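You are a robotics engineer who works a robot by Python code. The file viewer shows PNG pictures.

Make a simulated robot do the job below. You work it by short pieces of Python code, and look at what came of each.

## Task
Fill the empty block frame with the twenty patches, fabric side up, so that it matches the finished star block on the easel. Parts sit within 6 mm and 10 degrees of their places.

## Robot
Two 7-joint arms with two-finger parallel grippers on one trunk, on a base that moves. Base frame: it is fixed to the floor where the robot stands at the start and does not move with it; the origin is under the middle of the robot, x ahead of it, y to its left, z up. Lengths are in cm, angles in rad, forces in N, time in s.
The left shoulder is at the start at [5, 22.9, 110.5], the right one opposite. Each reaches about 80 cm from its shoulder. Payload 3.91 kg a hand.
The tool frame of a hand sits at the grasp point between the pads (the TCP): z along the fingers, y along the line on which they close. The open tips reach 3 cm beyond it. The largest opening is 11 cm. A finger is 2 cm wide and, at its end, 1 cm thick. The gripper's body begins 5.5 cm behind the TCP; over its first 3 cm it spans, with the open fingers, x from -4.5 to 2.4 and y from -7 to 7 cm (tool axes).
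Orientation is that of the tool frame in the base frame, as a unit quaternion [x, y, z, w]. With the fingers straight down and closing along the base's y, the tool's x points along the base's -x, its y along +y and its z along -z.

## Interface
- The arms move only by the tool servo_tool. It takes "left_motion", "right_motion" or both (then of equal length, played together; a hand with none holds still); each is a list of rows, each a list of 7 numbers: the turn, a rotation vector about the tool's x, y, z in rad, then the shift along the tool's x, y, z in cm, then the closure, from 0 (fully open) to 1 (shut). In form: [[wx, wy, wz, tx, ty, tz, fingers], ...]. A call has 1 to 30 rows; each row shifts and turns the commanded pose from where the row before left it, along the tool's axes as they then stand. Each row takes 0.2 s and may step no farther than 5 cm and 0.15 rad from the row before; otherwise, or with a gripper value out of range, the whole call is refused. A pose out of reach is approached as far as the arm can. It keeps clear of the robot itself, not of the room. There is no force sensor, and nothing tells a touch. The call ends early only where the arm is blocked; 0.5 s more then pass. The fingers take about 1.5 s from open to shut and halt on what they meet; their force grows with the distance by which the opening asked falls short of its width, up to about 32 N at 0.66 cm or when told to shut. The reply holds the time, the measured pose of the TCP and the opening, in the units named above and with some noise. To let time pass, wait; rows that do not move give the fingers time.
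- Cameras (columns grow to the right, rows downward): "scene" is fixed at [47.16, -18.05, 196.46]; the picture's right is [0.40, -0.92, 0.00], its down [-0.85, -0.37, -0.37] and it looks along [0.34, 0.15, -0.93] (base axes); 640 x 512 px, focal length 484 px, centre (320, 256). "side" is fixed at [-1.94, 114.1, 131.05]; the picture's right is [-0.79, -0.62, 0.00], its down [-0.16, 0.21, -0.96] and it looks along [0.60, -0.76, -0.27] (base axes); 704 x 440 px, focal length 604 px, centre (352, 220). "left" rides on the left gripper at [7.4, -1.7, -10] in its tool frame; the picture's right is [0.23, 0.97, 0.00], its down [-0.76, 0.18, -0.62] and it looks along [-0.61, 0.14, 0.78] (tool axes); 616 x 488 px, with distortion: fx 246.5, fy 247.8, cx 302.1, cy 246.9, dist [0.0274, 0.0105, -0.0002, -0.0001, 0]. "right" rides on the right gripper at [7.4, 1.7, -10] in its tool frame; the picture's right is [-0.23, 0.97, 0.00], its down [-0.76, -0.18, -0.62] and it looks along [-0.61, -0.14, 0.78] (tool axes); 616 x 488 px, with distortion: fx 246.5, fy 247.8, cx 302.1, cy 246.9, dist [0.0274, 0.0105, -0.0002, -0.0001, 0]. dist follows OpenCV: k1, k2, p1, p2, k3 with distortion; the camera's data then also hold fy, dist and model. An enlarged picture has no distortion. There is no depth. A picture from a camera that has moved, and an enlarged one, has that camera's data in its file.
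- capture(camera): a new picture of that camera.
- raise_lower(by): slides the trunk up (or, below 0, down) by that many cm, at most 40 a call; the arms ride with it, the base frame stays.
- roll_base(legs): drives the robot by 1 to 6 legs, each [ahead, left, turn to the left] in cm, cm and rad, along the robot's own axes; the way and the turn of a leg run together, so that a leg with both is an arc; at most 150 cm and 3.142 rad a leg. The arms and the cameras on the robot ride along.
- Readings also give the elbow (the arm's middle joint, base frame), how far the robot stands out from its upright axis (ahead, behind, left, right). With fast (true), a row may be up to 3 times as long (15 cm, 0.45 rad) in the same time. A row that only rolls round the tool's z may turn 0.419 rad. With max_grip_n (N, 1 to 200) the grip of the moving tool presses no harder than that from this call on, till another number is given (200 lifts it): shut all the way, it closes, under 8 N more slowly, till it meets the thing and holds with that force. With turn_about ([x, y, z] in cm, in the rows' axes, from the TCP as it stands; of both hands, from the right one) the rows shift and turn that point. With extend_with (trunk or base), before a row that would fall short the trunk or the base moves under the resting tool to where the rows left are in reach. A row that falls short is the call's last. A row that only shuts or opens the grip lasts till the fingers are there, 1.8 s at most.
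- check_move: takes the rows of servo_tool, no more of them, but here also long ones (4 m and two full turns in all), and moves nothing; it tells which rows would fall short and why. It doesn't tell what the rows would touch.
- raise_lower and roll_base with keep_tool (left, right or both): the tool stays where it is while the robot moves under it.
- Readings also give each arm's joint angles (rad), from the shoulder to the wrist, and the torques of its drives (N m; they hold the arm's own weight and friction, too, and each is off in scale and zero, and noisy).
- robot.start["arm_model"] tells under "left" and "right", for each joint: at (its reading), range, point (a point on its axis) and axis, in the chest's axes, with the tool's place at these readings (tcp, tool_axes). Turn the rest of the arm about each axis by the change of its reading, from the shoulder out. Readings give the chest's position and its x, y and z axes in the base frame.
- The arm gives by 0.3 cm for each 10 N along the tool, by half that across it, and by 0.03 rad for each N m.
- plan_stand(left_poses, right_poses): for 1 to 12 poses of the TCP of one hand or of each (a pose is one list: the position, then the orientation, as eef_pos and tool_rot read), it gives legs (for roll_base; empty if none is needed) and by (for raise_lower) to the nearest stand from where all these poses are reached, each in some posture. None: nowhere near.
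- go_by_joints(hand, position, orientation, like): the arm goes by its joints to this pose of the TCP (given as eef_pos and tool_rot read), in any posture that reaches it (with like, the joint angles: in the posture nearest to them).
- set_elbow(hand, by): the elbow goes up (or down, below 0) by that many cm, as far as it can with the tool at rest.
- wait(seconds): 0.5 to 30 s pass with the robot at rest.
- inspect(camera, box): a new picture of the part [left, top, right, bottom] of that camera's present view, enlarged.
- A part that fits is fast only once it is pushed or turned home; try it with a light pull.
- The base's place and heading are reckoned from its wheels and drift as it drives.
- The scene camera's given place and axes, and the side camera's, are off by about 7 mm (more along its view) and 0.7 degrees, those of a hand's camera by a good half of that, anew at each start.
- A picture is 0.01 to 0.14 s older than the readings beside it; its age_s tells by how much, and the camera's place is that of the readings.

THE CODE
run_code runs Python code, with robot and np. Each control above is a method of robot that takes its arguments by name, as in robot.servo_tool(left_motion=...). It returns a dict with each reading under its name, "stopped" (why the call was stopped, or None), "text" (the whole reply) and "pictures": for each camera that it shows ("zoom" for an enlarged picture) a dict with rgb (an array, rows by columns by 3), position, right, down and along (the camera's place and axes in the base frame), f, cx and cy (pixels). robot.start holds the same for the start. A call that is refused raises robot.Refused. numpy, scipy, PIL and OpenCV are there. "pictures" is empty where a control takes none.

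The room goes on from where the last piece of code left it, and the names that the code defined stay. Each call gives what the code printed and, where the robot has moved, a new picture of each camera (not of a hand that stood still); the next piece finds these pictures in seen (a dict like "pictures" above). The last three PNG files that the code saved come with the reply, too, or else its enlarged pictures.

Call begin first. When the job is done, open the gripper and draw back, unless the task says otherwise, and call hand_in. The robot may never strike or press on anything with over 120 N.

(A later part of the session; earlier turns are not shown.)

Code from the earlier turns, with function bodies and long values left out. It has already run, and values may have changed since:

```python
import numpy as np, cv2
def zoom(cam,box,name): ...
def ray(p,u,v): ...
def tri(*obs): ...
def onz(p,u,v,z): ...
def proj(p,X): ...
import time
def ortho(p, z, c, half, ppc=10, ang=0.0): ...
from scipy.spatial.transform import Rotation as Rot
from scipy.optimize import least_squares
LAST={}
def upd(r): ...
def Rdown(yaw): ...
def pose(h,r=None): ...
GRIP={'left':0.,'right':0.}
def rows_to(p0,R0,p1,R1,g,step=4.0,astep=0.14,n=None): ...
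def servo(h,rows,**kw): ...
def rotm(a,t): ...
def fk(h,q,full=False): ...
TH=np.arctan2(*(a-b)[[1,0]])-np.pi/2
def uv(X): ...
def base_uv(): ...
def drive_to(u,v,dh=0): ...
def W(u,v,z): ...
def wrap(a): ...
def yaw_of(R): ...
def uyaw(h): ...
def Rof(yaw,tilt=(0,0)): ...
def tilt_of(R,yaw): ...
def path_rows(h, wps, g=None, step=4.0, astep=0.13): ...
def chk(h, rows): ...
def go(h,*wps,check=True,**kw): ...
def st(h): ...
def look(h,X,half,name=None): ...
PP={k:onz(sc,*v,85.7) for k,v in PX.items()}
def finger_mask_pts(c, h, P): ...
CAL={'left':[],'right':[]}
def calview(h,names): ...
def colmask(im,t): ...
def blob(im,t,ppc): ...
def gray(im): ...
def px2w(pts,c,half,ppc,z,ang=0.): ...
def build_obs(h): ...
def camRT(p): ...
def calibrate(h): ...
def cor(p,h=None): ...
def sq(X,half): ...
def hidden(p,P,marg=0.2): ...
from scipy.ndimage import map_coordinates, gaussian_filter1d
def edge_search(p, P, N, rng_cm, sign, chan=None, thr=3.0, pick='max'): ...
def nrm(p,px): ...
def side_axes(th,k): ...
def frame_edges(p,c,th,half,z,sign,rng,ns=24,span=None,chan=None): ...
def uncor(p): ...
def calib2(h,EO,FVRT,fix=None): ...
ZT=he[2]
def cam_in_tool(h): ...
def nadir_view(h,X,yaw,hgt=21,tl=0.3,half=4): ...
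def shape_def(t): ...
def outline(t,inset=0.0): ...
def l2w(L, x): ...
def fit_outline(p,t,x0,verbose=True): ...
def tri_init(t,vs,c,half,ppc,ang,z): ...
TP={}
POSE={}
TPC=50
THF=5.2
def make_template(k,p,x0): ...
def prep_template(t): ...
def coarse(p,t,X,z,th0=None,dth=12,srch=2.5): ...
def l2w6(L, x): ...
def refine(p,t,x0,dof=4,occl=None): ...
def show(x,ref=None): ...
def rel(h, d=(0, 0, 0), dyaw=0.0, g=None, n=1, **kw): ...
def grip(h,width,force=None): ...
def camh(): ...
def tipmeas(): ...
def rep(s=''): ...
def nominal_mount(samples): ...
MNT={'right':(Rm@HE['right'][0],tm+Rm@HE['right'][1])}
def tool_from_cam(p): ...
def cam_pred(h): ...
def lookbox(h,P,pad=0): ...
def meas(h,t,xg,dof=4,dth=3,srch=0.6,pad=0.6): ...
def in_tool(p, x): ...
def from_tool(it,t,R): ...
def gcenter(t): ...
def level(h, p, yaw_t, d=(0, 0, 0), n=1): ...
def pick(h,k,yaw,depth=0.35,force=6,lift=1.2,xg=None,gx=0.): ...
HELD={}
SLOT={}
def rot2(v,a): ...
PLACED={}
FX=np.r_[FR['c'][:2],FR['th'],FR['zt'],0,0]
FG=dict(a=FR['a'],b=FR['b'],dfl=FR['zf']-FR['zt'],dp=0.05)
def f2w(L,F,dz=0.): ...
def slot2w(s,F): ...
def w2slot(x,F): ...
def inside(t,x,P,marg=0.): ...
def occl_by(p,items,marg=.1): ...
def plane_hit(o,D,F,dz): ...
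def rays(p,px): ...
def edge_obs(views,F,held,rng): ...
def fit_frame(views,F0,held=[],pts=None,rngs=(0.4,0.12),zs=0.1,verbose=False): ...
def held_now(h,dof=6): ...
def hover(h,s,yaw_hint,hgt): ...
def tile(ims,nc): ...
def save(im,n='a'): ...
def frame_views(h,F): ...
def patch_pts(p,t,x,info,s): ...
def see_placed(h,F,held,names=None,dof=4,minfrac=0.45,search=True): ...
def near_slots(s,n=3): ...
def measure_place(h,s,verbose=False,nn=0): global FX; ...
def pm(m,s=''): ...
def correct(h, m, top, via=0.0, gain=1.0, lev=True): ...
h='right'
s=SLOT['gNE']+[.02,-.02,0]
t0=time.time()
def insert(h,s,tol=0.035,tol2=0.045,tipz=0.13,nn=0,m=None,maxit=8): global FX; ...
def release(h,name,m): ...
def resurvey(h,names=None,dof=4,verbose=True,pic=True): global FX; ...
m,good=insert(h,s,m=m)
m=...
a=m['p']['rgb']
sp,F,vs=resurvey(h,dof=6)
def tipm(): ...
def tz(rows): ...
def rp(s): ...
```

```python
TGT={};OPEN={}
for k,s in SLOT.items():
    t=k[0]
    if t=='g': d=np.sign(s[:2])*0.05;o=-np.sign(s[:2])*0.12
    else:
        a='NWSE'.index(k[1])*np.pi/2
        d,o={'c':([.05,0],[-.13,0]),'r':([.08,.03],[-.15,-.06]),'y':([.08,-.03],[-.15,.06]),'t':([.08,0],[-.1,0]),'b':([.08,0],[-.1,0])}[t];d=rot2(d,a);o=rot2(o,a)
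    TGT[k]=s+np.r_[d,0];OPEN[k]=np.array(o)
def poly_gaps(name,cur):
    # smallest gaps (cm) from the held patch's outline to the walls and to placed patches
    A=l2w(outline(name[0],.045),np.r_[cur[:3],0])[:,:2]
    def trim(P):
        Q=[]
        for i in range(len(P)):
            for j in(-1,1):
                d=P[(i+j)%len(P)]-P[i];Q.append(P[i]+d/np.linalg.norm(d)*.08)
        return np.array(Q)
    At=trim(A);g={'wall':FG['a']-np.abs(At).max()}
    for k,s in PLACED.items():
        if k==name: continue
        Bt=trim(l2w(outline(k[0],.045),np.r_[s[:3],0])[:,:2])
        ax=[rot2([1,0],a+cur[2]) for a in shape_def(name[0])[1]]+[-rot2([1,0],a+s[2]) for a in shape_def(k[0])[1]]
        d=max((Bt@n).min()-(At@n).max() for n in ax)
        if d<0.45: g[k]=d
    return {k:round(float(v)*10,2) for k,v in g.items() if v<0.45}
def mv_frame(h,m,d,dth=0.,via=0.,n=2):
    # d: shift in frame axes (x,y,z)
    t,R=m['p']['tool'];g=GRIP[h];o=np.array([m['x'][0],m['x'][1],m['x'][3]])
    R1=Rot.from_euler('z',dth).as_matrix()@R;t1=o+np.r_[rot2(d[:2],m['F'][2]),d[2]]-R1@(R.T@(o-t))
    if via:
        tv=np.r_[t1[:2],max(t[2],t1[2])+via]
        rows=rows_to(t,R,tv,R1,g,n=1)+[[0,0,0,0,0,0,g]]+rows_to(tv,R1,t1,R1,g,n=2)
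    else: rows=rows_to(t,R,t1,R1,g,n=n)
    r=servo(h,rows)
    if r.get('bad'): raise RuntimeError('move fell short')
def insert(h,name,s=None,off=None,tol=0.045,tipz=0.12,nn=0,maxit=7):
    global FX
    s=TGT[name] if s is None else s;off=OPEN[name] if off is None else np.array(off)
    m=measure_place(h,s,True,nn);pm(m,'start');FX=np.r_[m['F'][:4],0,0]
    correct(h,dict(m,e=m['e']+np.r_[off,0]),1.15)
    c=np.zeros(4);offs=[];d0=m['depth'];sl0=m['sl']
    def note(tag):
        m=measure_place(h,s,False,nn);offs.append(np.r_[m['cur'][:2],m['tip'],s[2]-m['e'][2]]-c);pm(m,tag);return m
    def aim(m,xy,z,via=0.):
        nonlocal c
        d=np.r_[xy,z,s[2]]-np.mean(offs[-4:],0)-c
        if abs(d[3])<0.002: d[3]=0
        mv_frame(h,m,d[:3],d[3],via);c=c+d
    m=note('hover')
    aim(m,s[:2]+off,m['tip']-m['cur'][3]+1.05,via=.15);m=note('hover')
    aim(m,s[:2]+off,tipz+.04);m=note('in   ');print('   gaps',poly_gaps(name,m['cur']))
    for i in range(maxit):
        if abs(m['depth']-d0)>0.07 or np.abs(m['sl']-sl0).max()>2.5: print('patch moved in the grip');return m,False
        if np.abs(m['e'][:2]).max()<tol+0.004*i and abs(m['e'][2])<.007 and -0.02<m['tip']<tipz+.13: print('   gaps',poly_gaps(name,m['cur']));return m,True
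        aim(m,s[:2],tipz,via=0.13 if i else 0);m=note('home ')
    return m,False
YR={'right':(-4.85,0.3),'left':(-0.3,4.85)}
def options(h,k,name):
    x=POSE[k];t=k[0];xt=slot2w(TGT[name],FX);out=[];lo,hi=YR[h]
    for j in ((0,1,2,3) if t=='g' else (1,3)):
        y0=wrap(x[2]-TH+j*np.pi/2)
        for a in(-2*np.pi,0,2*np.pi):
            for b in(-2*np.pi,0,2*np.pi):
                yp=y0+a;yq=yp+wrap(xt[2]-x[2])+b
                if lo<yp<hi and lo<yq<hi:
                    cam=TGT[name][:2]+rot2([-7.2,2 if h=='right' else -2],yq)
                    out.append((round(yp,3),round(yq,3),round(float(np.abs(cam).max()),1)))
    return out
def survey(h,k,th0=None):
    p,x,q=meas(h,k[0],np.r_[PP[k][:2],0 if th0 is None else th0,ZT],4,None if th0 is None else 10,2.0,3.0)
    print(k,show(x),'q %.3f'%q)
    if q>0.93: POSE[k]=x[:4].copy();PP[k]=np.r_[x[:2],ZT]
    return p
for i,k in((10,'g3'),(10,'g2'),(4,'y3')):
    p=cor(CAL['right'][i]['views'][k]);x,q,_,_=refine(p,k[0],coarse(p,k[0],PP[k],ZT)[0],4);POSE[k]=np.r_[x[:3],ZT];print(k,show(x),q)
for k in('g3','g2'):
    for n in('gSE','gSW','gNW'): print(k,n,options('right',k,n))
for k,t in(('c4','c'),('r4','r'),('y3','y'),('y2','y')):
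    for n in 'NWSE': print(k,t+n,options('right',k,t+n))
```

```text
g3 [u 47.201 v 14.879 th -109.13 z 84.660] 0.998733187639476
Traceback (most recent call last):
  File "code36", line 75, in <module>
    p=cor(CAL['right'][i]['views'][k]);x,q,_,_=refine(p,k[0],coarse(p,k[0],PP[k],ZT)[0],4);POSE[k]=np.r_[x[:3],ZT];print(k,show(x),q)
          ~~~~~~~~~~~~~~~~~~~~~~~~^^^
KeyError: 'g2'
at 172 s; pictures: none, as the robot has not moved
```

```python
for i,k in((4,'y3'),):
    p=cor(CAL['right'][i]['views'][k]);x,q,_,_=refine(p,k[0],coarse(p,k[0],PP[k],ZT)[0],4);POSE[k]=np.r_[x[:3],ZT];print(k,show(x),q)
for k in('g3',):
    for n in('gSE','gSW','gNW'): print(k,n,options('right',k,n))
for k,t in(('c4','c'),('r4','r'),('y3','y'),('y2','y')):
    for n in 'NWSE': print(k,t+n,options('right',k,t+n))
go('right',(W(70,14,97),None),(W(52,33,97),-3.0))
p=survey('right','g2');save(p['rgb'])
for n in('gSE','gSW','gNW'): print('g2',n,options('right','g2',n))
```

```text
y3 [u 49.628 v 25.842 th 155.94 z 84.715] 0.9960339981500951
g3 gSE [(np.float64(-1.905), np.float64(0.002), 14.8), (np.float64(-0.334), np.float64(-4.71), 14.8), (np.float64(-3.476), np.float64(-1.569), 5.6)]
g3 gSW [(np.float64(-1.905), np.float64(0.002), 14.8), (np.float64(-0.334), np.float64(-4.71), 9.5), (np.float64(-3.476), np.float64(-1.569), 14.8)]
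g3 gNW [(np.float64(-1.905), np.float64(0.002), 9.5), (np.float64(-0.334), np.float64(-4.71), 5.6), (np.float64(-3.476), np.float64(-1.569), 14.8)]
c4 cN [(np.float64(-2.405), np.float64(-4.71), 7.2)]
c4 cW [(np.float64(-2.405), np.float64(-3.14), 7.2)]
c4 cS [(np.float64(-2.405), np.float64(-1.569), 7.2)]
c4 cE [(np.float64(-2.405), np.float64(0.002), 7.2)]
r4 rN [(np.float64(-1.791), np.float64(-2.354), 13.0)]
r4 rW [(np.float64(-1.791), np.float64(-0.783), 13.0)]
r4 rS []
r4 rE [(np.float64(-1.791), np.float64(-3.925), 13.0)]
y3 yN [(np.float64(-1.991), np.float64(-0.783), 2.9)]
y3 yW []
y3 yS [(np.float64(-1.991), np.float64(-3.925), 2.9)]
y3 yE [(np.float64(-1.991), np.float64(-2.354), 2.9)]
y2 yN [(np.float64(-0.012), np.float64(-0.783), 2.9), (np.float64(-3.153), np.float64(-3.925), 10.2)]
y2 yW [(np.float64(-3.153), np.float64(-2.354), 10.2)]
y2 yS [(np.float64(-0.012), np.float64(-3.925), 2.9), (np.float64(-3.153), np.float64(-0.783), 10.2)]
y2 yE [(np.float64(-0.012), np.float64(-2.354), 2.9)]
Traceback (most recent call last):
  File "code37", line 7, in <module>
    go('right',(W(70,14,97),None),(W(52,33,97),-3.0))
    ~~^^^^^^^^^^^^^^^^^^^^^^^^^^^^^^^^^^^^^^^^^^^^^^^
  File "code16", line 42, in go
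    if 'every row' not in t: raise RuntimeError(t)
                             ^^^^^^^^^^^^^^^^^^^^^
RuntimeError: right hand would fall short: row 12, 13 (row 12: the arm would meet the other arm; short by 0.9 cm and 0.052 rad; the last pose is in reach with the trunk moved by 5.0 cm; with extend_with the robot looks for a place from which the rows are in reach)
at 172 s; pictures: scene, side
```

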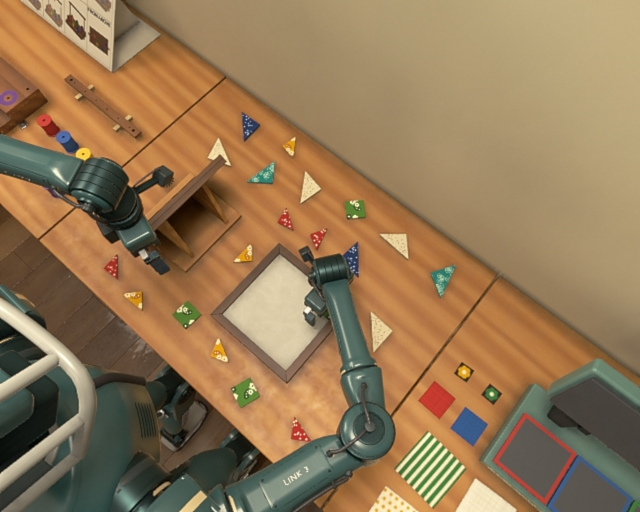

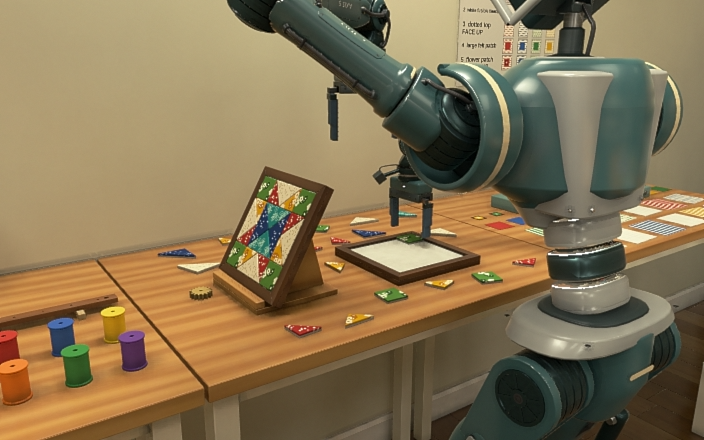

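```python
go('left',(W(50,50,118),None),(W(50,70,118),None));st('left')
def do(h,k,name,yp,yq,depth=0.33,nn=0,auto=True,**kw):
    pp=pick(h,k,yp,depth);it=HELD[h]['it']
    if np.abs(np.degrees([it[1][2],it[2][2]])).max()>2.5 or not 0.18<3-it[0][2]<0.55: print('bad grip');save(pp['rgb']);return
    return put(h,name,yq,nn,auto,**kw)
def put(h,name,yq,nn=0,auto=True,**kw):
    global m
    hover(h,TGT[name]+np.r_[OPEN[name],0],yq,1.5)
    m,good=insert(h,name,nn=nn,**kw)
    if good and auto: finish(h,name)
    else: print('NOT RELEASED');save(m['p']['rgb'])
def finish(h,name):
    a=m['p']['rgb'];release(h,name,m);sp,F,vs=resurvey(h,near_slots(TGT[name],5),dof=6)
    p=lookbox(h,sq(np.r_[slot2w(TGT[name],F)[:2],F[3]],5.5));save(np.hstack([a,p['rgb']]))
t0=time.time()
do('right','g3','gSE',-3.476,-1.569);print(time.time()-t0)
```

```text
Traceback (most recent call last):
  File "code38", line 1, in <module>
    go('left',(W(50,50,118),None),(W(50,70,118),None));st('left')
    ~~^^^^^^^^^^^^^^^^^^^^^^^^^^^^^^^^^^^^^^^^^^^^^^^^
  File "code16", line 42, in go
    if 'every row' not in t: raise RuntimeError(t)
                             ^^^^^^^^^^^^^^^^^^^^^
RuntimeError: left hand would fall short: row 7, 8 (row 7: joint 1, 6 at its end (1 is at the shoulder); short by 2.7 cm and 0.0 rad; another posture of the arm reaches the last pose; with extend_with the robot looks for a place from which the rows are in reach)
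at 172 s; pictures: scene, side
```

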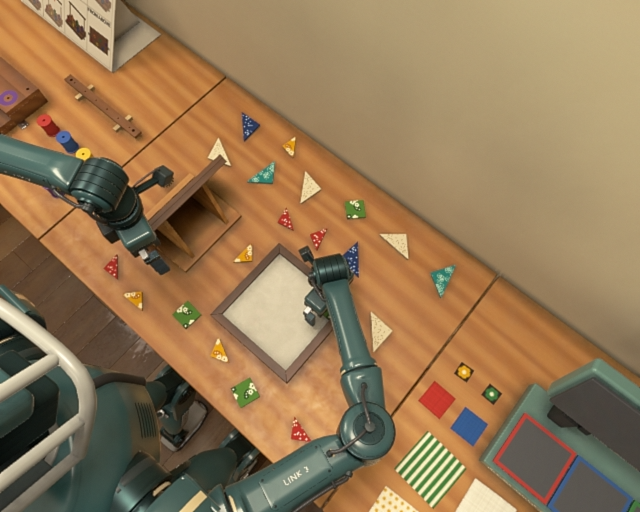

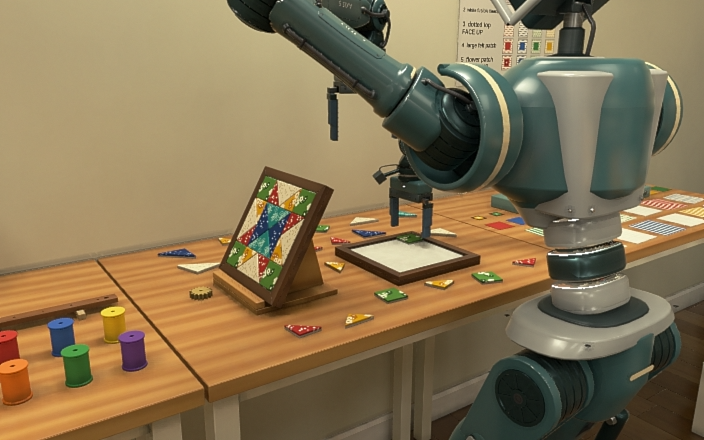

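```python
for wps in ([(W(60,58,116),None),(W(58,72,112),None)],[(W(62,55,117),None),(W(60,70,114),None)],[(W(54,58,117),None),(W(50,72,106),None)]):
    print(chk('left',path_rows('left',wps)))
```

```text
every row is in reach
every row is in reach
every row is in reach
at 172 s; pictures: scene, side
```

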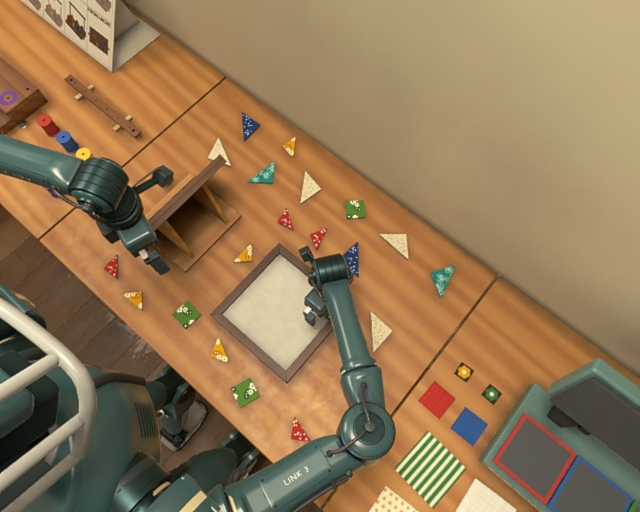

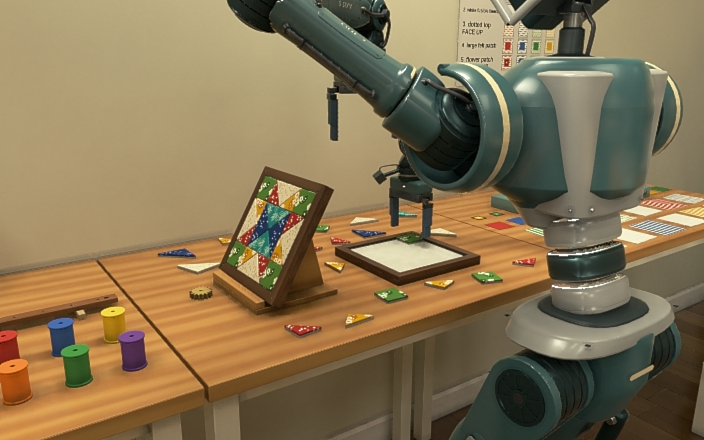

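```python
go('left',(W(62,55,117),None),(W(60,70,115),None));st('left')
def do(h,k,name,yp,yq,depth=0.33,nn=0,auto=True,**kw):
    pp=pick(h,k,yp,depth);it=HELD[h]['it']
    if np.abs(np.degrees([it[1][2],it[2][2]])).max()>2.5 or not 0.18<3-it[0][2]<0.55: print('bad grip');save(pp['rgb']);return
    return put(h,name,yq,nn,auto,**kw)
def put(h,name,yq,nn=0,auto=True,**kw):
    global m
    hover(h,TGT[name]+np.r_[OPEN[name],0],yq,1.5)
    m,good=insert(h,name,nn=nn,**kw)
    if good and auto: finish(h,name)
    else: print('NOT RELEASED');save(m['p']['rgb'])
def finish(h,name):
    a=m['p']['rgb'];release(h,name,m);sp,F,vs=resurvey(h,near_slots(TGT[name],5),dof=6)
    p=lookbox(h,sq(np.r_[slot2w(TGT[name],F)[:2],F[3]],5.5));save(np.hstack([a,p['rgb']]))
t0=time.time()
do('right','g3','gSE',-3.476,-1.569);print(time.time()-t0)
```

```text
left uvz [ 59.929  69.942 114.9  ] yaw 2.8463 tilt mrad [0.    3.999] open 10.99 q [ 2.447  1.365 -2.133  1.738 -1.356  1.84   0.049] elb [ 32.076  77.78  125.38 ] chest z 120.33
before grip: centre in tool [0.041 0.015] depth 0.450 q 0.984
again: centre in tool [0.027 0.021] depth 0.255
held: open 4.83 4.83 centre [ 0.006 -0.018] depth 0.222 yaw in hand 89.85 slopes [-0.137  0.468] q 0.972
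frame [u 66.713 v 21.231 th 0.09 z 86.280 sl 0.0 -0.0] sd [0.022 0.023 0.039] fS:23(0.002) fE:20(-0.003) oS:25(-0.001) oE:57(0.002) 
start err mm -2.51 -0.39 deg 0.01 | top 1.709 tip 1.490 (min 1.472) depth 0.219 slopes -0.2 -0.6
hover err mm -0.59 -0.68 deg 0.07 | top 1.086 tip 0.881 (min 0.873) depth 0.205 slopes 0.1 -0.5
hover err mm -1.45 -1.30 deg 0.08 | top 1.105 tip 0.904 (min 0.899) depth 0.201 slopes 0.1 -0.4
in    err mm -1.16 -2.03 deg 0.01 | top 0.468 tip 0.258 (min 0.245) depth 0.210 slopes 0.3 -0.3
   gaps {'wall': 1.39}
home  err mm 0.10 0.34 deg 0.02 | top 0.375 tip 0.168 (min 0.156) depth 0.207 slopes 0.3 -0.4
   gaps {'wall': -0.12}
frame [u 66.614 v 21.146 th 0.07 z 86.152 sl 0.0 -0.0] sd [0.009 0.006 0.012] fN:7(-0.005) fS:22(0.001) fE:25(0.001) oN:8(0.004) oS:37(-0.000) oE:63(0.000) 
gSE  off mm -0.60 -0.61 deg -0.08 | top -0.058 | moved -0.01  0.24 -0.06 | q 0.997 vis 1.00 slopes [ 0.1 -0.3]
gNE  off mm  1.21 -0.85 deg -0.03 | top -0.047 | moved  0.90 -0.05 -0.03 | q 1.000 vis 1.00 slopes [ 0. -0.]
63.93912100791931
at 195 s; pictures: scene, right, left, side, a.png
```

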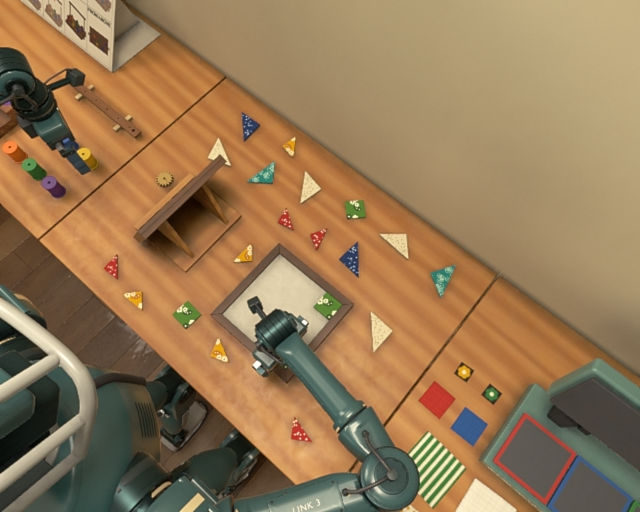

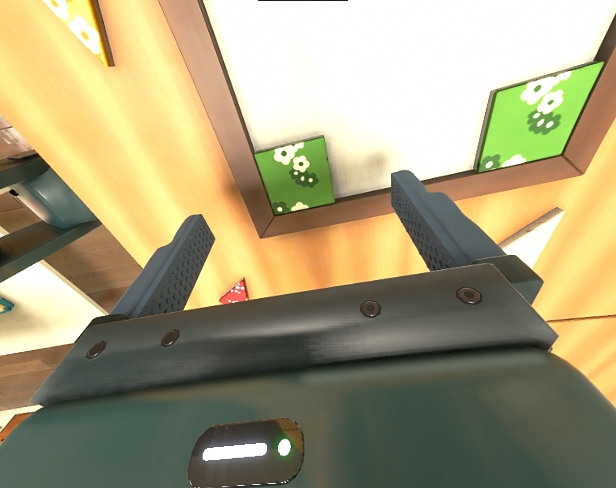

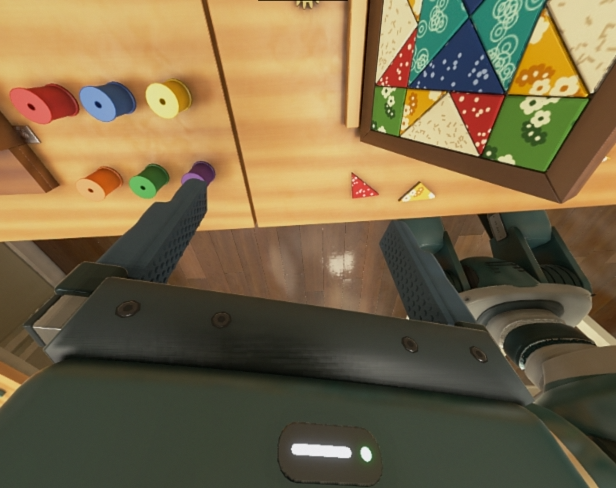

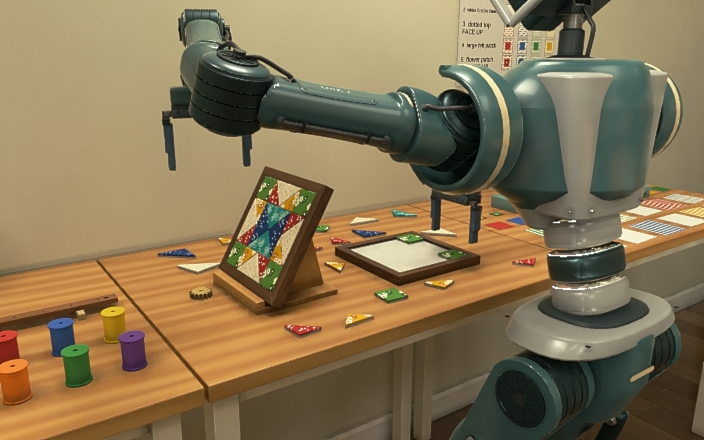

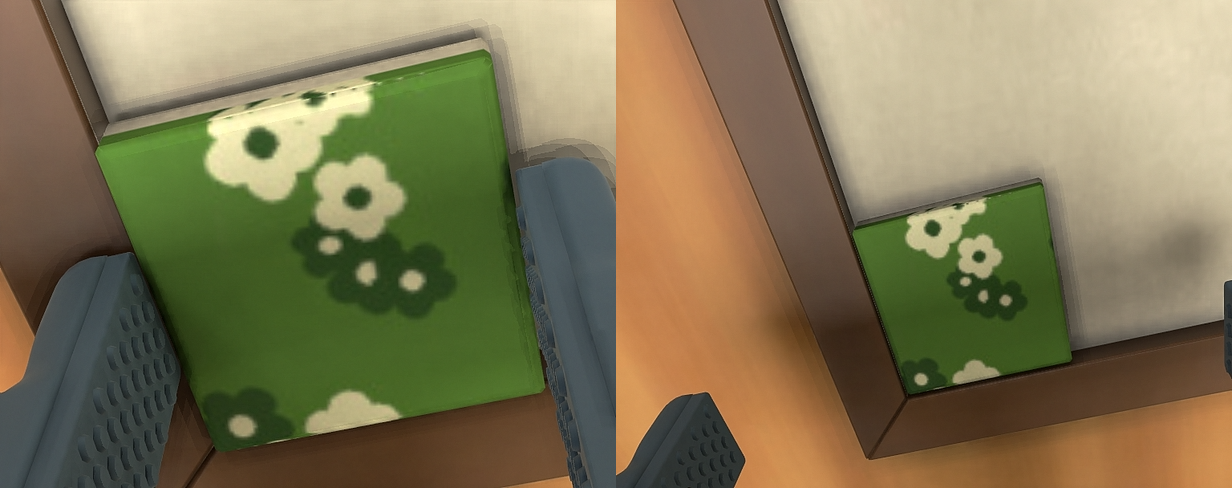

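```python
BAV=[]
def ba_view(h,names=None):
    vs=frame_views(h,FX);F,sd=fit_frame(vs,FX,[]);E=edge_obs(vs,F,[],0.12)
    sp=see_placed(h,F,[],names,6,minfrac=.7);pts={}
    for k,(p,x,q,fr,info) in sp.items():
        if q>0.97: pts[k]=patch_pts(p,k[0],x,info,np.zeros(3))
    BAV.append(dict(o=vs[0]['position'],F=F,E=E,pts=pts));print(len(E),list(pts))
C0=np.r_[FX[:2],0]
for du,dv,z,y in [(0,-5,94,-1.57),(0,0,103,-1.57),(3,-3,99,-0.7),(5,-4,97,0),(-4,-4,97,-3.14),(-2,0,104,-3.14),(0,-3,99,-4.6),(0,-5,93,-4.6),(-6,-6,92,-2.4)]:
    go('right',(C0+W(du,dv,z),y));ba_view('right')
def run_ba(BAV,verbose=True):
    names=sorted({k for v in BAV for k in v['pts']});types=sorted({k[0] for k in names});nv=len(BAV);nn=len(names);nt=len(types)
    def res(x):
        a,b,dfl,dp=x[:4];sc=x[4:4+nt];ps=x[4+nt:4+nt+3*nn].reshape(nn,3);Fm=x[4+nt+3*nn:4+nt+3*nn+4];Fs=x[4+nt+3*nn+4:].reshape(nv,6);out=[]
        for v,F in zip(BAV,Fs):
            E=v['E'];an=E[:,1]*np.pi/2
            for ty,(half,dz) in enumerate(((a,dfl),(b,0))):
                mm=E[:,0]==ty
                if mm.any(): L=plane_hit(v['o'],E[mm,2:],F,dz);out.append((L[:,0]*np.cos(an[mm])+L[:,1]*np.sin(an[mm])-half)/0.02)
            for k,pt in v['pts'].items():
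                out.append(((plane_hit(v['o'],pt[:,:3],F,dp)-l2w(pt[:,3:]*sc[types.index(k[0])],np.r_[ps[names.index(k)],0])[:,:2])/0.003).ravel())
            out.append((F-np.r_[Fm,0,0])/[.06,.06,.0012,.07,.0012,.0012])
        return np.concatenate(out)
    x0=np.r_[FG['a'],FG['b'],FG['dfl'],FG['dp'],np.ones(nt),np.ravel([PLACED[k] for k in names]),FX[:4],np.ravel([v['F'] for v in BAV])]
    s=least_squares(res,x0,x_scale='jac');s=least_squares(res,s.x,x_scale='jac',loss='soft_l1');x=s.x;sd=np.sqrt(np.diag(np.linalg.pinv(s.jac.T@s.jac)))
    print('a b dfl dp',x[:4],sd[:4],'scale',dict(zip(types,x[4:4+nt].round(4))),sd[4:4+nt],'rms',np.sqrt(np.mean(s.fun**2)))
    ps=x[4+nt:4+nt+3*nn].reshape(nn,3)
    for k,q in zip(names,ps): print(k,((q-SLOT[k])*[10,10,57.3]).round(2))
    print(show(x[4+nt+3*nn:4+nt+3*nn+4]))
    return x[:4],dict(zip(types,x[4:4+nt])),dict(zip(names,ps)),x[4+nt+3*nn:4+nt+3*nn+4]
out=run_ba(BAV)
save(np.zeros((8,8,3),np.uint8),'n')
```

```text
246 []
404 ['gNE', 'gSE']
309 ['gNE', 'gSE']
255 ['gNE']
283 ['gSE']
386 ['gSE']
338 ['gNE', 'gSE']
57 ['gNE', 'gSE']
180 ['gSE']
a b dfl dp [10.022 11.965 -0.725  0.028] [0.04  0.047 0.006 0.005] scale {'g': np.float64(0.9948)} [0.004] rms 0.34071553496608814
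gNE [ 0.5  -0.47 -0.06]
gSE [-0.48 -0.18 -0.11]
[u 66.712 v 21.143 th 0.12 z 86.213]
at 215 s; pictures: scene, right, side, n.png
```

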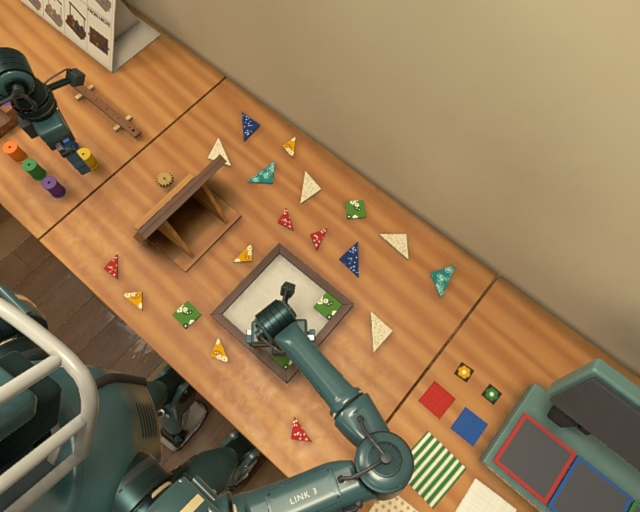

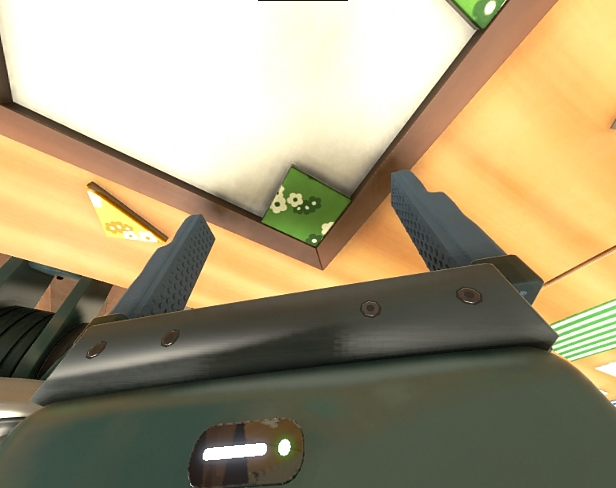

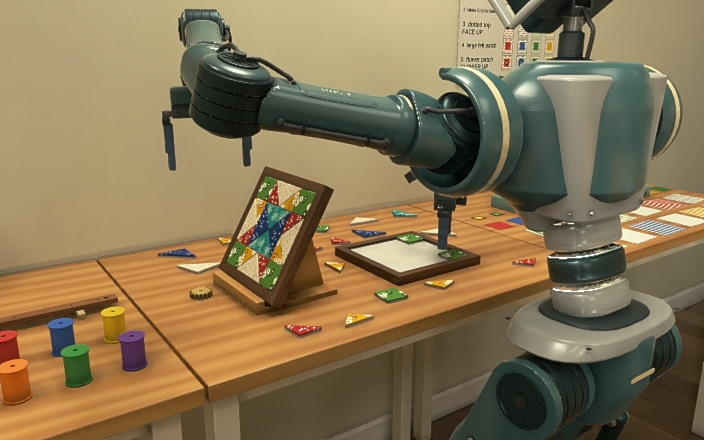

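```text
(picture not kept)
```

```python
(FG['a'],FG['b'],FG['dfl'],FG['dp']),scs,ps,Fm=out
PLACED.update({k:v.copy() for k,v in ps.items()});FX=np.r_[Fm,0,0]
KS=0.9948
def rescale(t,k):
    T=TP[t];T['A']=T['A']*k;T['B']=T['B']*k;T['scale']*=k
    for v in BAV:
        for n in v['pts']:
            if n[0]==t: v['pts'][n][:,3:]*=k
for t in TP: rescale(t,KS)
MNT['right'][1][2]=-9.99
go('right',(W(58,16,97),None),(W(52,33,97),-3.0))
p=survey('right','g2')
for n in('gSW','gNW'): print('g2',n,options('right','g2',n))
go('right',(W(66,10,97),-2.4))
do('right','c4','cE',-2.405,0.002,auto=False)
```

```text
g2 [u 51.177 v 37.740 th -4.11 z 84.994] q 0.993
g2 gSW [(np.float64(-0.072), np.float64(0.002), 14.8), (np.float64(-4.784), np.float64(-4.71), 9.5), (np.float64(-3.213), np.float64(-3.139), 5.6), (np.float64(-1.642), np.float64(-1.569), 14.8)]
g2 gNW [(np.float64(-0.072), np.float64(0.002), 9.5), (np.float64(-4.784), np.float64(-4.71), 5.6), (np.float64(-3.213), np.float64(-3.139), 14.8), (np.float64(-1.642), np.float64(-1.569), 14.8)]
LOW MATCH c 0.8113338589540324 0.6605603 1.0
LOW MATCH c 0.2749115606565173 0.06736419 1.0
Traceback (most recent call last):
  File "code42", line 15, in <module>
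    do('right','c4','cE',-2.405,0.002,auto=False)
    ~~^^^^^^^^^^^^^^^^^^^^^^^^^^^^^^^^^^^^^^^^^^^
  File "code40", line 3, in do
    pp=pick(h,k,yp,depth);it=HELD[h]['it']
  File "code30", line 47, in pick
    if q<0.9: raise RuntimeError('lost')
              ^^^^^^^^^^^^^^^^^^^^^^^^^^
RuntimeError: lost
at 223 s; pictures: scene, right, side, 625_zoom.png, 630_zoom.png, 632_zoom.png
```

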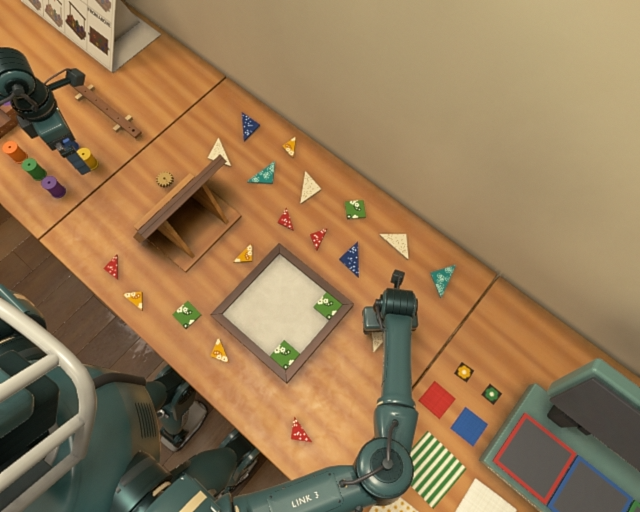

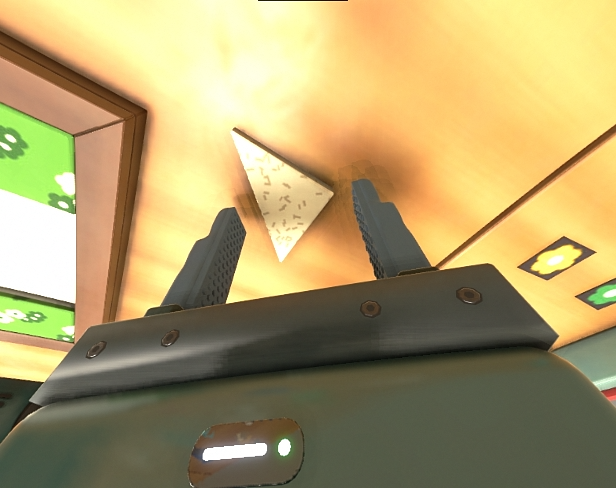

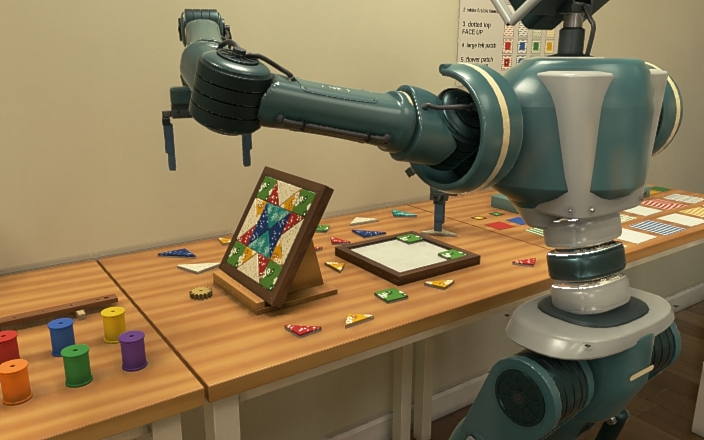

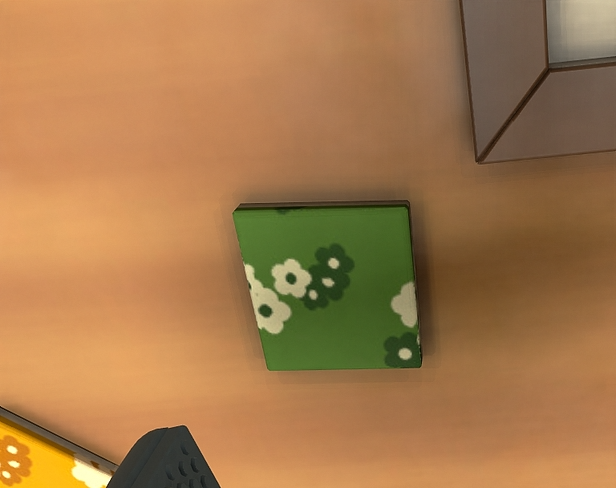

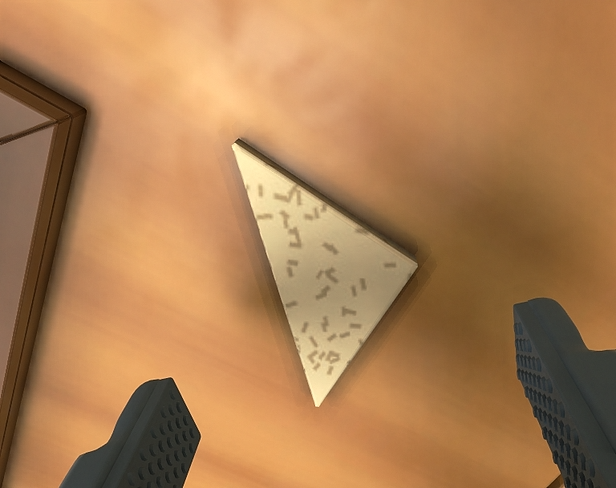

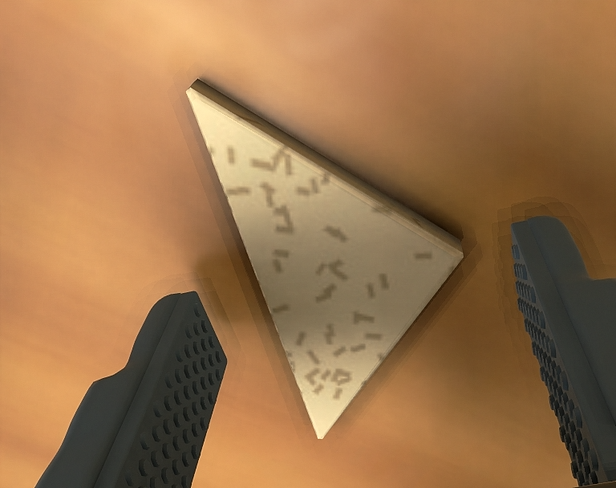

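```python
def mblur(I,M,s): return cv2.GaussianBlur(I*M,(0,0),s)/(cv2.GaussianBlur(M,(0,0),s)+1e-4)
coarse_old=coarse
def coarse(p,t,X,z,th0=None,dth=12,srch=2.5):
    if th0 is None or dth>5: return coarse_old(p,t,X,z,th0,dth,srch)
    T=TP[t];half=THF+srch;ppc=25
    im=cv2.resize(gray(ortho(p,z,X,half,50,th0)),None,fx=.5,fy=.5,interpolation=cv2.INTER_AREA);ti=cv2.resize(gray(T['im']),None,fx=.5,fy=.5,interpolation=cv2.INTER_AREA)
    hp=lambda a:cv2.GaussianBlur(np.log(a+10),(0,0),1)-cv2.GaussianBlur(np.log(a+10),(0,0),3.5)
    im=hp(im);ti=hp(ti);mk=(T['dist'][::2,::2]>.3).astype(np.float32);n=ti.shape[0];best=(-2,)
    for d in np.radians(np.arange(-dth,dth+.1,1)):
        M=cv2.getRotationMatrix2D(((n-1)/2,(n-1)/2),np.degrees(d),1)
        tr=cv2.warpAffine(ti,M,(n,n));mm=(cv2.warpAffine(mk,M,(n,n))>.9).astype(np.float32)
        r=np.nan_to_num(cv2.matchTemplate(im,tr,cv2.TM_CCOEFF_NORMED,mask=mm),nan=-1,posinf=-1,neginf=-1);r[r>1.001]=-1
        i,j=np.unravel_index(r.argmax(),r.shape)
        if r[i,j]>best[0]: best=(r[i,j],*(np.array(X[:2])+rot2([half-(i+n/2)/ppc,half-(j+n/2)/ppc],th0)),th0+d)
    return np.array([*best[1:],z]),best[0]
def refine(p,t,x0,dof=4,occl=None):
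    T=TP[t];x=np.r_[x0,np.zeros(6-len(x0))].astype(float);o=p['position'];n=T['dist'].shape[0]
    if 'log' not in T: T['log']=np.log(gray(T['im'])+25)
    Lall=np.c_[T['A'].ravel(),T['B'].ravel()];G=np.log(gray(p['rgb'])+25)
    for sig,nd,er in((4,3,.2),(2.5,min(dof,4),.15),(1.5,dof,.15)):
        P=l2w6(Lall,x);px=proj(p,P).astype(np.float32);O=cv2.remap(G,px[:,0].reshape(n,n)-.5,px[:,1].reshape(n,n)-.5,cv2.INTER_CUBIC)
        M=T['dist']>er;idx=np.flatnonzero(M.ravel());Pm=P[idx]
        bad=hidden(p,Pm,0.3) if 'tool' in p else np.zeros(len(idx),bool)
        if occl is not None: bad|=occl(Pm)
        frac=1-bad.mean();M=M.copy();M.ravel()[idx[bad]]=False
        if M.sum()<800: return x,0,frac,None
        Mf=M.astype(np.float32);sl=sig*2+6
        Ob=mblur(O,Mf,sig)-mblur(O,Mf,sl);Tb=mblur(T['log'],Mf,sig)-mblur(T['log'],Mf,sl)
        m_=cv2.erode(M.astype(np.uint8),np.ones((7,7)))>0;m_[1::2]=False;m_[:,1::2]=False
        if m_.sum()<100: return x,0,frac,None
        L=np.c_[T['A'][m_],T['B'][m_]];tv=Tb[m_];tz_=tv/tv.std();Bm=np.c_[tz_,tz_*L[:,0],tz_*L[:,1],np.ones(len(L))];Qm,_=np.linalg.qr(Bm)
        xg=x.copy();sc_=T['scale']
        def samp(y):
            xx=xg.copy();xx[:nd]+=y;Lq=plane_hit(o,l2w6(L,xx)-o,xg,0)/sc_
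            return map_coordinates(Ob,[(THF-Lq[:,0])*TPC-.5,(THF-Lq[:,1])*TPC-.5],order=1,mode='nearest')
        def f(y):
            v=samp(y);return v-Qm@(Qm.T@v)
        y=np.zeros(nd);hh=np.array([.005,.005,.002,.01,.003,.003])[:nd]
        for it in range(25):
            r=f(y);J=np.stack([(f(y+np.eye(nd)[i]*hh[i])-f(y-np.eye(nd)[i]*hh[i]))/(2*hh[i]) for i in range(nd)],1)
            w=1/(1+(r/max(6*np.median(np.abs(r)),0.7*samp(y).std()))**2)
            dy=-np.linalg.solve(J.T@(J*w[:,None])+1e-9*np.eye(nd),J.T@(w*r));y+=dy
            if np.abs(dy/hh).max()<.05: break
        v=samp(y);r=f(y);q=np.sqrt(max(0,1-r@r/((v-v.mean())@(v-v.mean()))));x[:nd]+=y
        if np.abs(x[:2]-x0[:2]).max()>1.5: return np.r_[x0,np.zeros(6-len(x0))],0,frac,None
    return x,q,frac,(L,np.hypot(*np.gradient(Tb))[m_]**2)
t0=time.time()
p,x,q=meas('right','c',POSE['c4'],4);print(show(x),q,show(POSE['c4']),time.time()-t0)
print(show(refine(p,'c',x,6)[0]))
for i,k in((0,'g4'),(0,'r4'),(4,'y3'),(14,'g3'),(14,'r4')):
    pp=cor(CAL['right'][i]['views'][k]);x0=POSE.get(k)
    if x0 is None: continue
    x4,q,fr,_=refine(pp,k[0],coarse(pp,k[0],x0,ZT,x0[2],3,.6)[0],4);print(k,show(x4),q,show(refine(pp,k[0],x4,6)[0]))
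save(p['rgb'])
```

```text
[u 77.837 v 0.384 th -47.82 z 84.744] 0.9890585032481978 [u 77.877 v 0.233 th -47.81 z 84.792] 2.9639248847961426
[u 77.835 v 0.384 th -47.82 z 84.740 sl -0.0 -0.0]
r4 [u 48.451 v 0.353 th 167.49 z 84.961] 0.999283765853075 [u 48.450 v 0.352 th 167.50 z 84.959 sl -0.0 0.0]
y3 [u 49.691 v 25.742 th 155.93 z 84.851] 0.9958994195045351 [u 49.701 v 25.725 th 155.96 z 84.873 sl -0.0 0.1]
r4 [u 48.475 v 0.274 th 167.42 z 84.751] 0.9993007296078389 [u 48.487 v 0.350 th 167.43 z 84.811 sl 0.1 -0.2]
at 223 s; pictures: a.png
```

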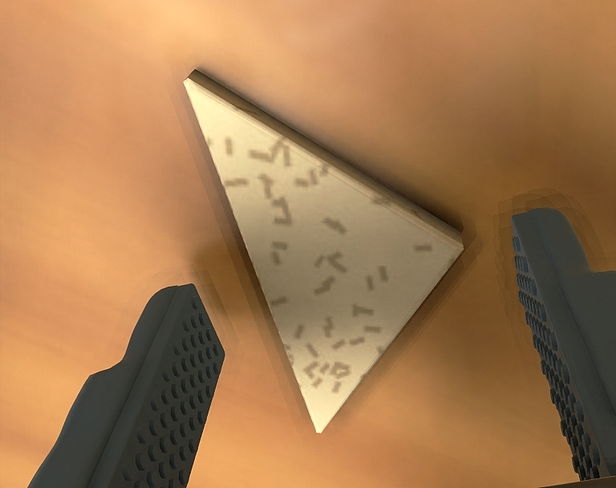

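```python
def pick(h,k,yaw,depth=0.35,force=6,lift=1.2,gx=0.,zc=94):
    t=k[0];gc,wd=gcenter(t);x=POSE[k]
    G=l2w(gc,x)[0];GRIP[h]=1-(wd+1.8)/11
    go(h,(np.r_[pose(h)[0][:2],max(pose(h)[0][2],zc)],None),(np.r_[G[:2],zc],yaw))
    p,x,q=meas(h,t,x,4,8,1.5,1.5)
    if q<0.9 or abs(x[3]-ZT)>0.5: raise RuntimeError('lost')
    rel_ang=np.round(wrap(TH+yaw-x[2])/(np.pi/2))*np.pi/2
    for hgt in (0.9,-depth):
        G=l2w(gc,x)[0];tp,R=p['tool'];tgt=G+[0,0,3+hgt]+R[:,0]*gx;d=tgt-tp
        level(h,p,x[2]+rel_ang,d,n=max(3,int(np.ceil(np.linalg.norm(d)/1.5))))
        p,x,q=meas(h,t,x);o,a,b=in_tool(p,x);g=o+gc[0]*a
        if q<0.9: raise RuntimeError('lost')
    for i in range(3):
        if abs(3-g[2]-depth)<0.08: break
        rel(h,(0,0,0.25));rel(h,(0,0,-0.25+0.6*(3-g[2]-depth)));p,x,q=meas(h,t,x);o,a,b=in_tool(p,x);g=o+gc[0]*a
    print('before grip: centre in tool',g[:2],'depth %.3f'%(3-g[2]),'q %.3f'%q)
    POSE[k]=x[:4].copy()
    op=grip(h,0,force)
    rel(h,(0,0,lift),n=2)
    x[3]+=lift;p,x,q=meas(h,t,x,6,4,0.8);it=in_tool(p,x);g=it[0]+gc[0]*it[1]
    print('held: open',op,LAST[h+'_opening'],'centre',g[:2],'depth %.3f'%(3-g[2]),'yaw in hand %.2f'%np.degrees(np.arctan2(it[1][1],it[1][0])),'slopes',np.degrees([it[1][2],it[2][2]]),'q %.3f'%q)
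    HELD[h]=dict(k=k,it=it)
    if q<0.9: save(p['rgb']);raise RuntimeError('held patch not matched')
    return p
POSE['c4']=x[:4].copy()
do('right','c4','cE',-2.405,0.002,auto=False)
```

```text
before grip: centre in tool [-0.027  0.042] depth 0.271 q 0.988
held: open 4.82 4.78 centre [ 0.02  -0.007] depth 0.324 yaw in hand 89.72 slopes [0.016 0.12 ] q 0.985
frame [u 66.711 v 21.192 th 0.20 z 86.190 sl 0.0 0.0] sd [0.289 0.087 0.012] fW:18(-0.002) oW:3(0.017) oE:27(0.001) 
start err mm 0.56 -0.64 deg -0.33 | top 1.846 tip 1.522 (min 1.503) depth 0.324 slopes -0.4 -0.1
hover err mm -0.93 -1.57 deg 0.29 | top 1.140 tip 0.816 (min 0.804) depth 0.325 slopes 0.2 -0.0
hover err mm 1.42 -0.30 deg 0.29 | top 1.109 tip 0.781 (min 0.766) depth 0.328 slopes 0.3 -0.0
in    err mm 0.52 -1.87 deg -0.25 | top 0.441 tip 0.120 (min 0.106) depth 0.321 slopes 0.3 -0.1
   gaps {'wall': 1.83, 'gNE': 3.02, 'gSE': 2.19}
home  err mm 0.79 -0.37 deg -0.23 | top 0.507 tip 0.186 (min 0.170) depth 0.321 slopes 0.3 -0.2
home  err mm 0.64 -0.18 deg -0.21 | top 0.515 tip 0.196 (min 0.180) depth 0.319 slopes 0.3 -0.2
home  err mm -0.59 -0.07 deg -0.18 | top 0.496 tip 0.176 (min 0.158) depth 0.320 slopes 0.3 -0.1
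home  err mm -0.34 0.40 deg 0.26 | top 0.437 tip 0.109 (min 0.094) depth 0.327 slopes 0.3 -0.1
   gaps {'wall': -0.44, 'gNE': 2.32, 'gSE': 2.88}
NOT RELEASED
at 242 s; pictures: scene, right, side, a.png
```

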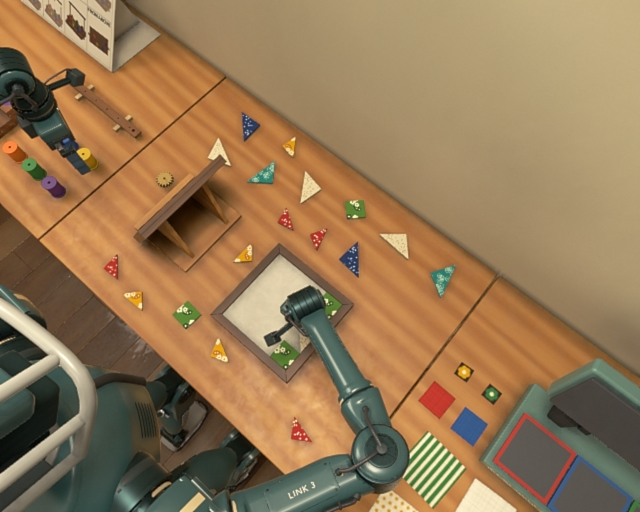

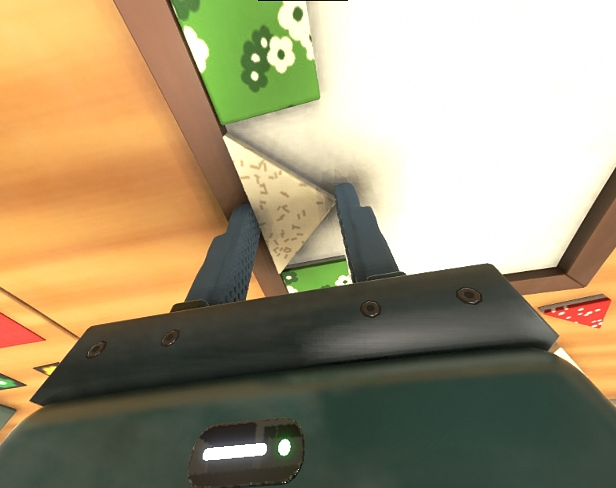

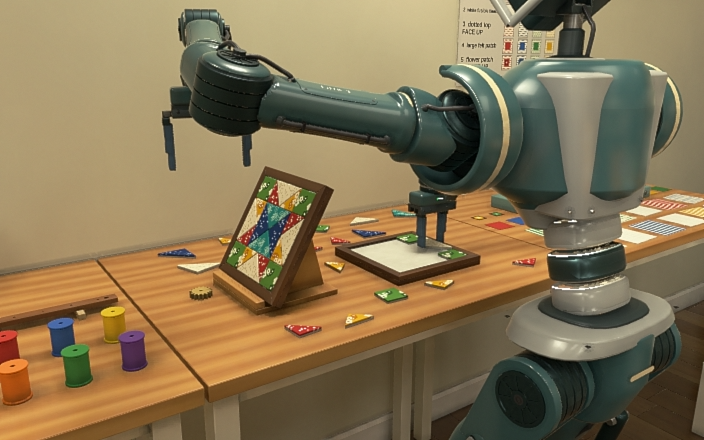

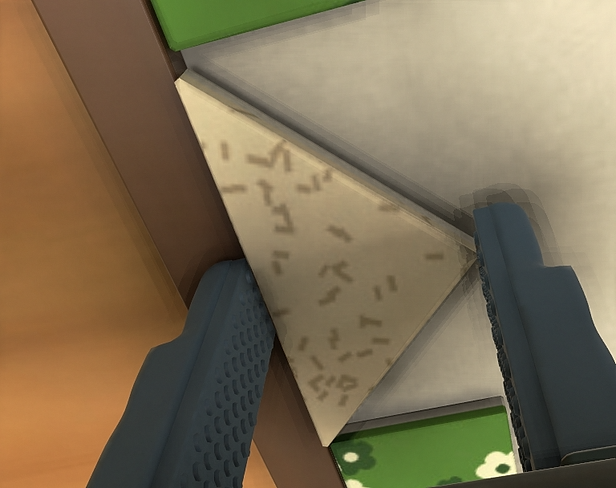

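```python
FX=np.r_[Fm,0,0]
import inspect as _i
def fit_frame(views,F0,held=[],pts=None,rngs=(0.4,0.12),zs=0.1,verbose=False,loose=False):
    F=F0.copy();F[4:]=0;o=views[0]['position'];Fp=F.copy() if loose else FX.copy()
    pr=np.array([3,3,.05,zs,.0012,.0012] if loose else [.12,.12,.0015,zs,.0012,.0012])
    for rng in rngs:
        E=edge_obs(views,F,held,rng);ty=E[:,0].astype(int);an=E[:,1]*np.pi/2;D=E[:,2:]
        def res(y):
            r=np.zeros(len(E))
            for t_,(half,dz) in enumerate(((FG['a'],FG['dfl']),(FG['b'],0))):
                m=ty==t_
                if m.any(): L=plane_hit(o,D[m],y,dz);r[m]=L[:,0]*np.cos(an[m])+L[:,1]*np.sin(an[m])-half
            rr=[r/0.03]
            if pts is not None and len(pts): rr.append(((plane_hit(o,pts[:,:3],y,FG['dp'])-pts[:,3:])/0.015).ravel())
            rr.append((y-Fp)/pr);return np.concatenate(rr)
        s=least_squares(res,F,loss='soft_l1',f_scale=1.0,x_scale=[.01,.01,.001,.01,.001,.001]);F=s.x
        s=least_squares(res,F,loss='cauchy',f_scale=1.5 if rng<.2 else 3,x_scale=[.01,.01,.001,.01,.001,.001]);F=s.x
    sd=np.sqrt(np.diag(np.linalg.inv(s.jac.T@s.jac+np.diag(1e-2/pr**2))))
    if verbose:
        print('frame',show(F),'sd',sd[[0,1,3]],' '.join('%s%s:%d(%.3f)'%('fo'[a],'NWSE'[b],m.sum(),np.median(s.fun[:len(E)][m])*.03) for a in(0,1) for b in range(4) for m in[(ty==a)&(E[:,1]==b)] if m.any()),'' if pts is None or not len(pts) else 'pts %d rms %.3f'%(len(pts),0.015*np.sqrt(np.mean(s.fun[len(E):-6]**2))))
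    return F,sd
m=measure_place('right',TGT['cE'],True,2);pm(m);print(poly_gaps('cE',m['cur']))
p=m['vs'];save(np.hstack([v['rgb'] for v in p]))
```

```text
frame [u 66.712 v 21.130 th 0.13 z 86.218 sl -0.0 -0.0] sd [0.115 0.056 0.093] oE:23(0.002) 
   nb {'gSE': ([-0.033, -0.01, -0.001, 0.012], np.float64(1.0))}
frame [u 66.679 v 21.117 th 0.13 z 86.193 sl -0.0 0.0] sd [0.01  0.015 0.029] oE:23(0.002) pts 4 rms 0.002
 err mm -0.72 0.37 deg 0.23 | top 0.434 tip 0.110 (min 0.095) depth 0.324 slopes 0.3 -0.2
{'wall': -0.39, 'gNE': 1.98, 'gSE': 3.27}
at 242 s; pictures: a.png
```

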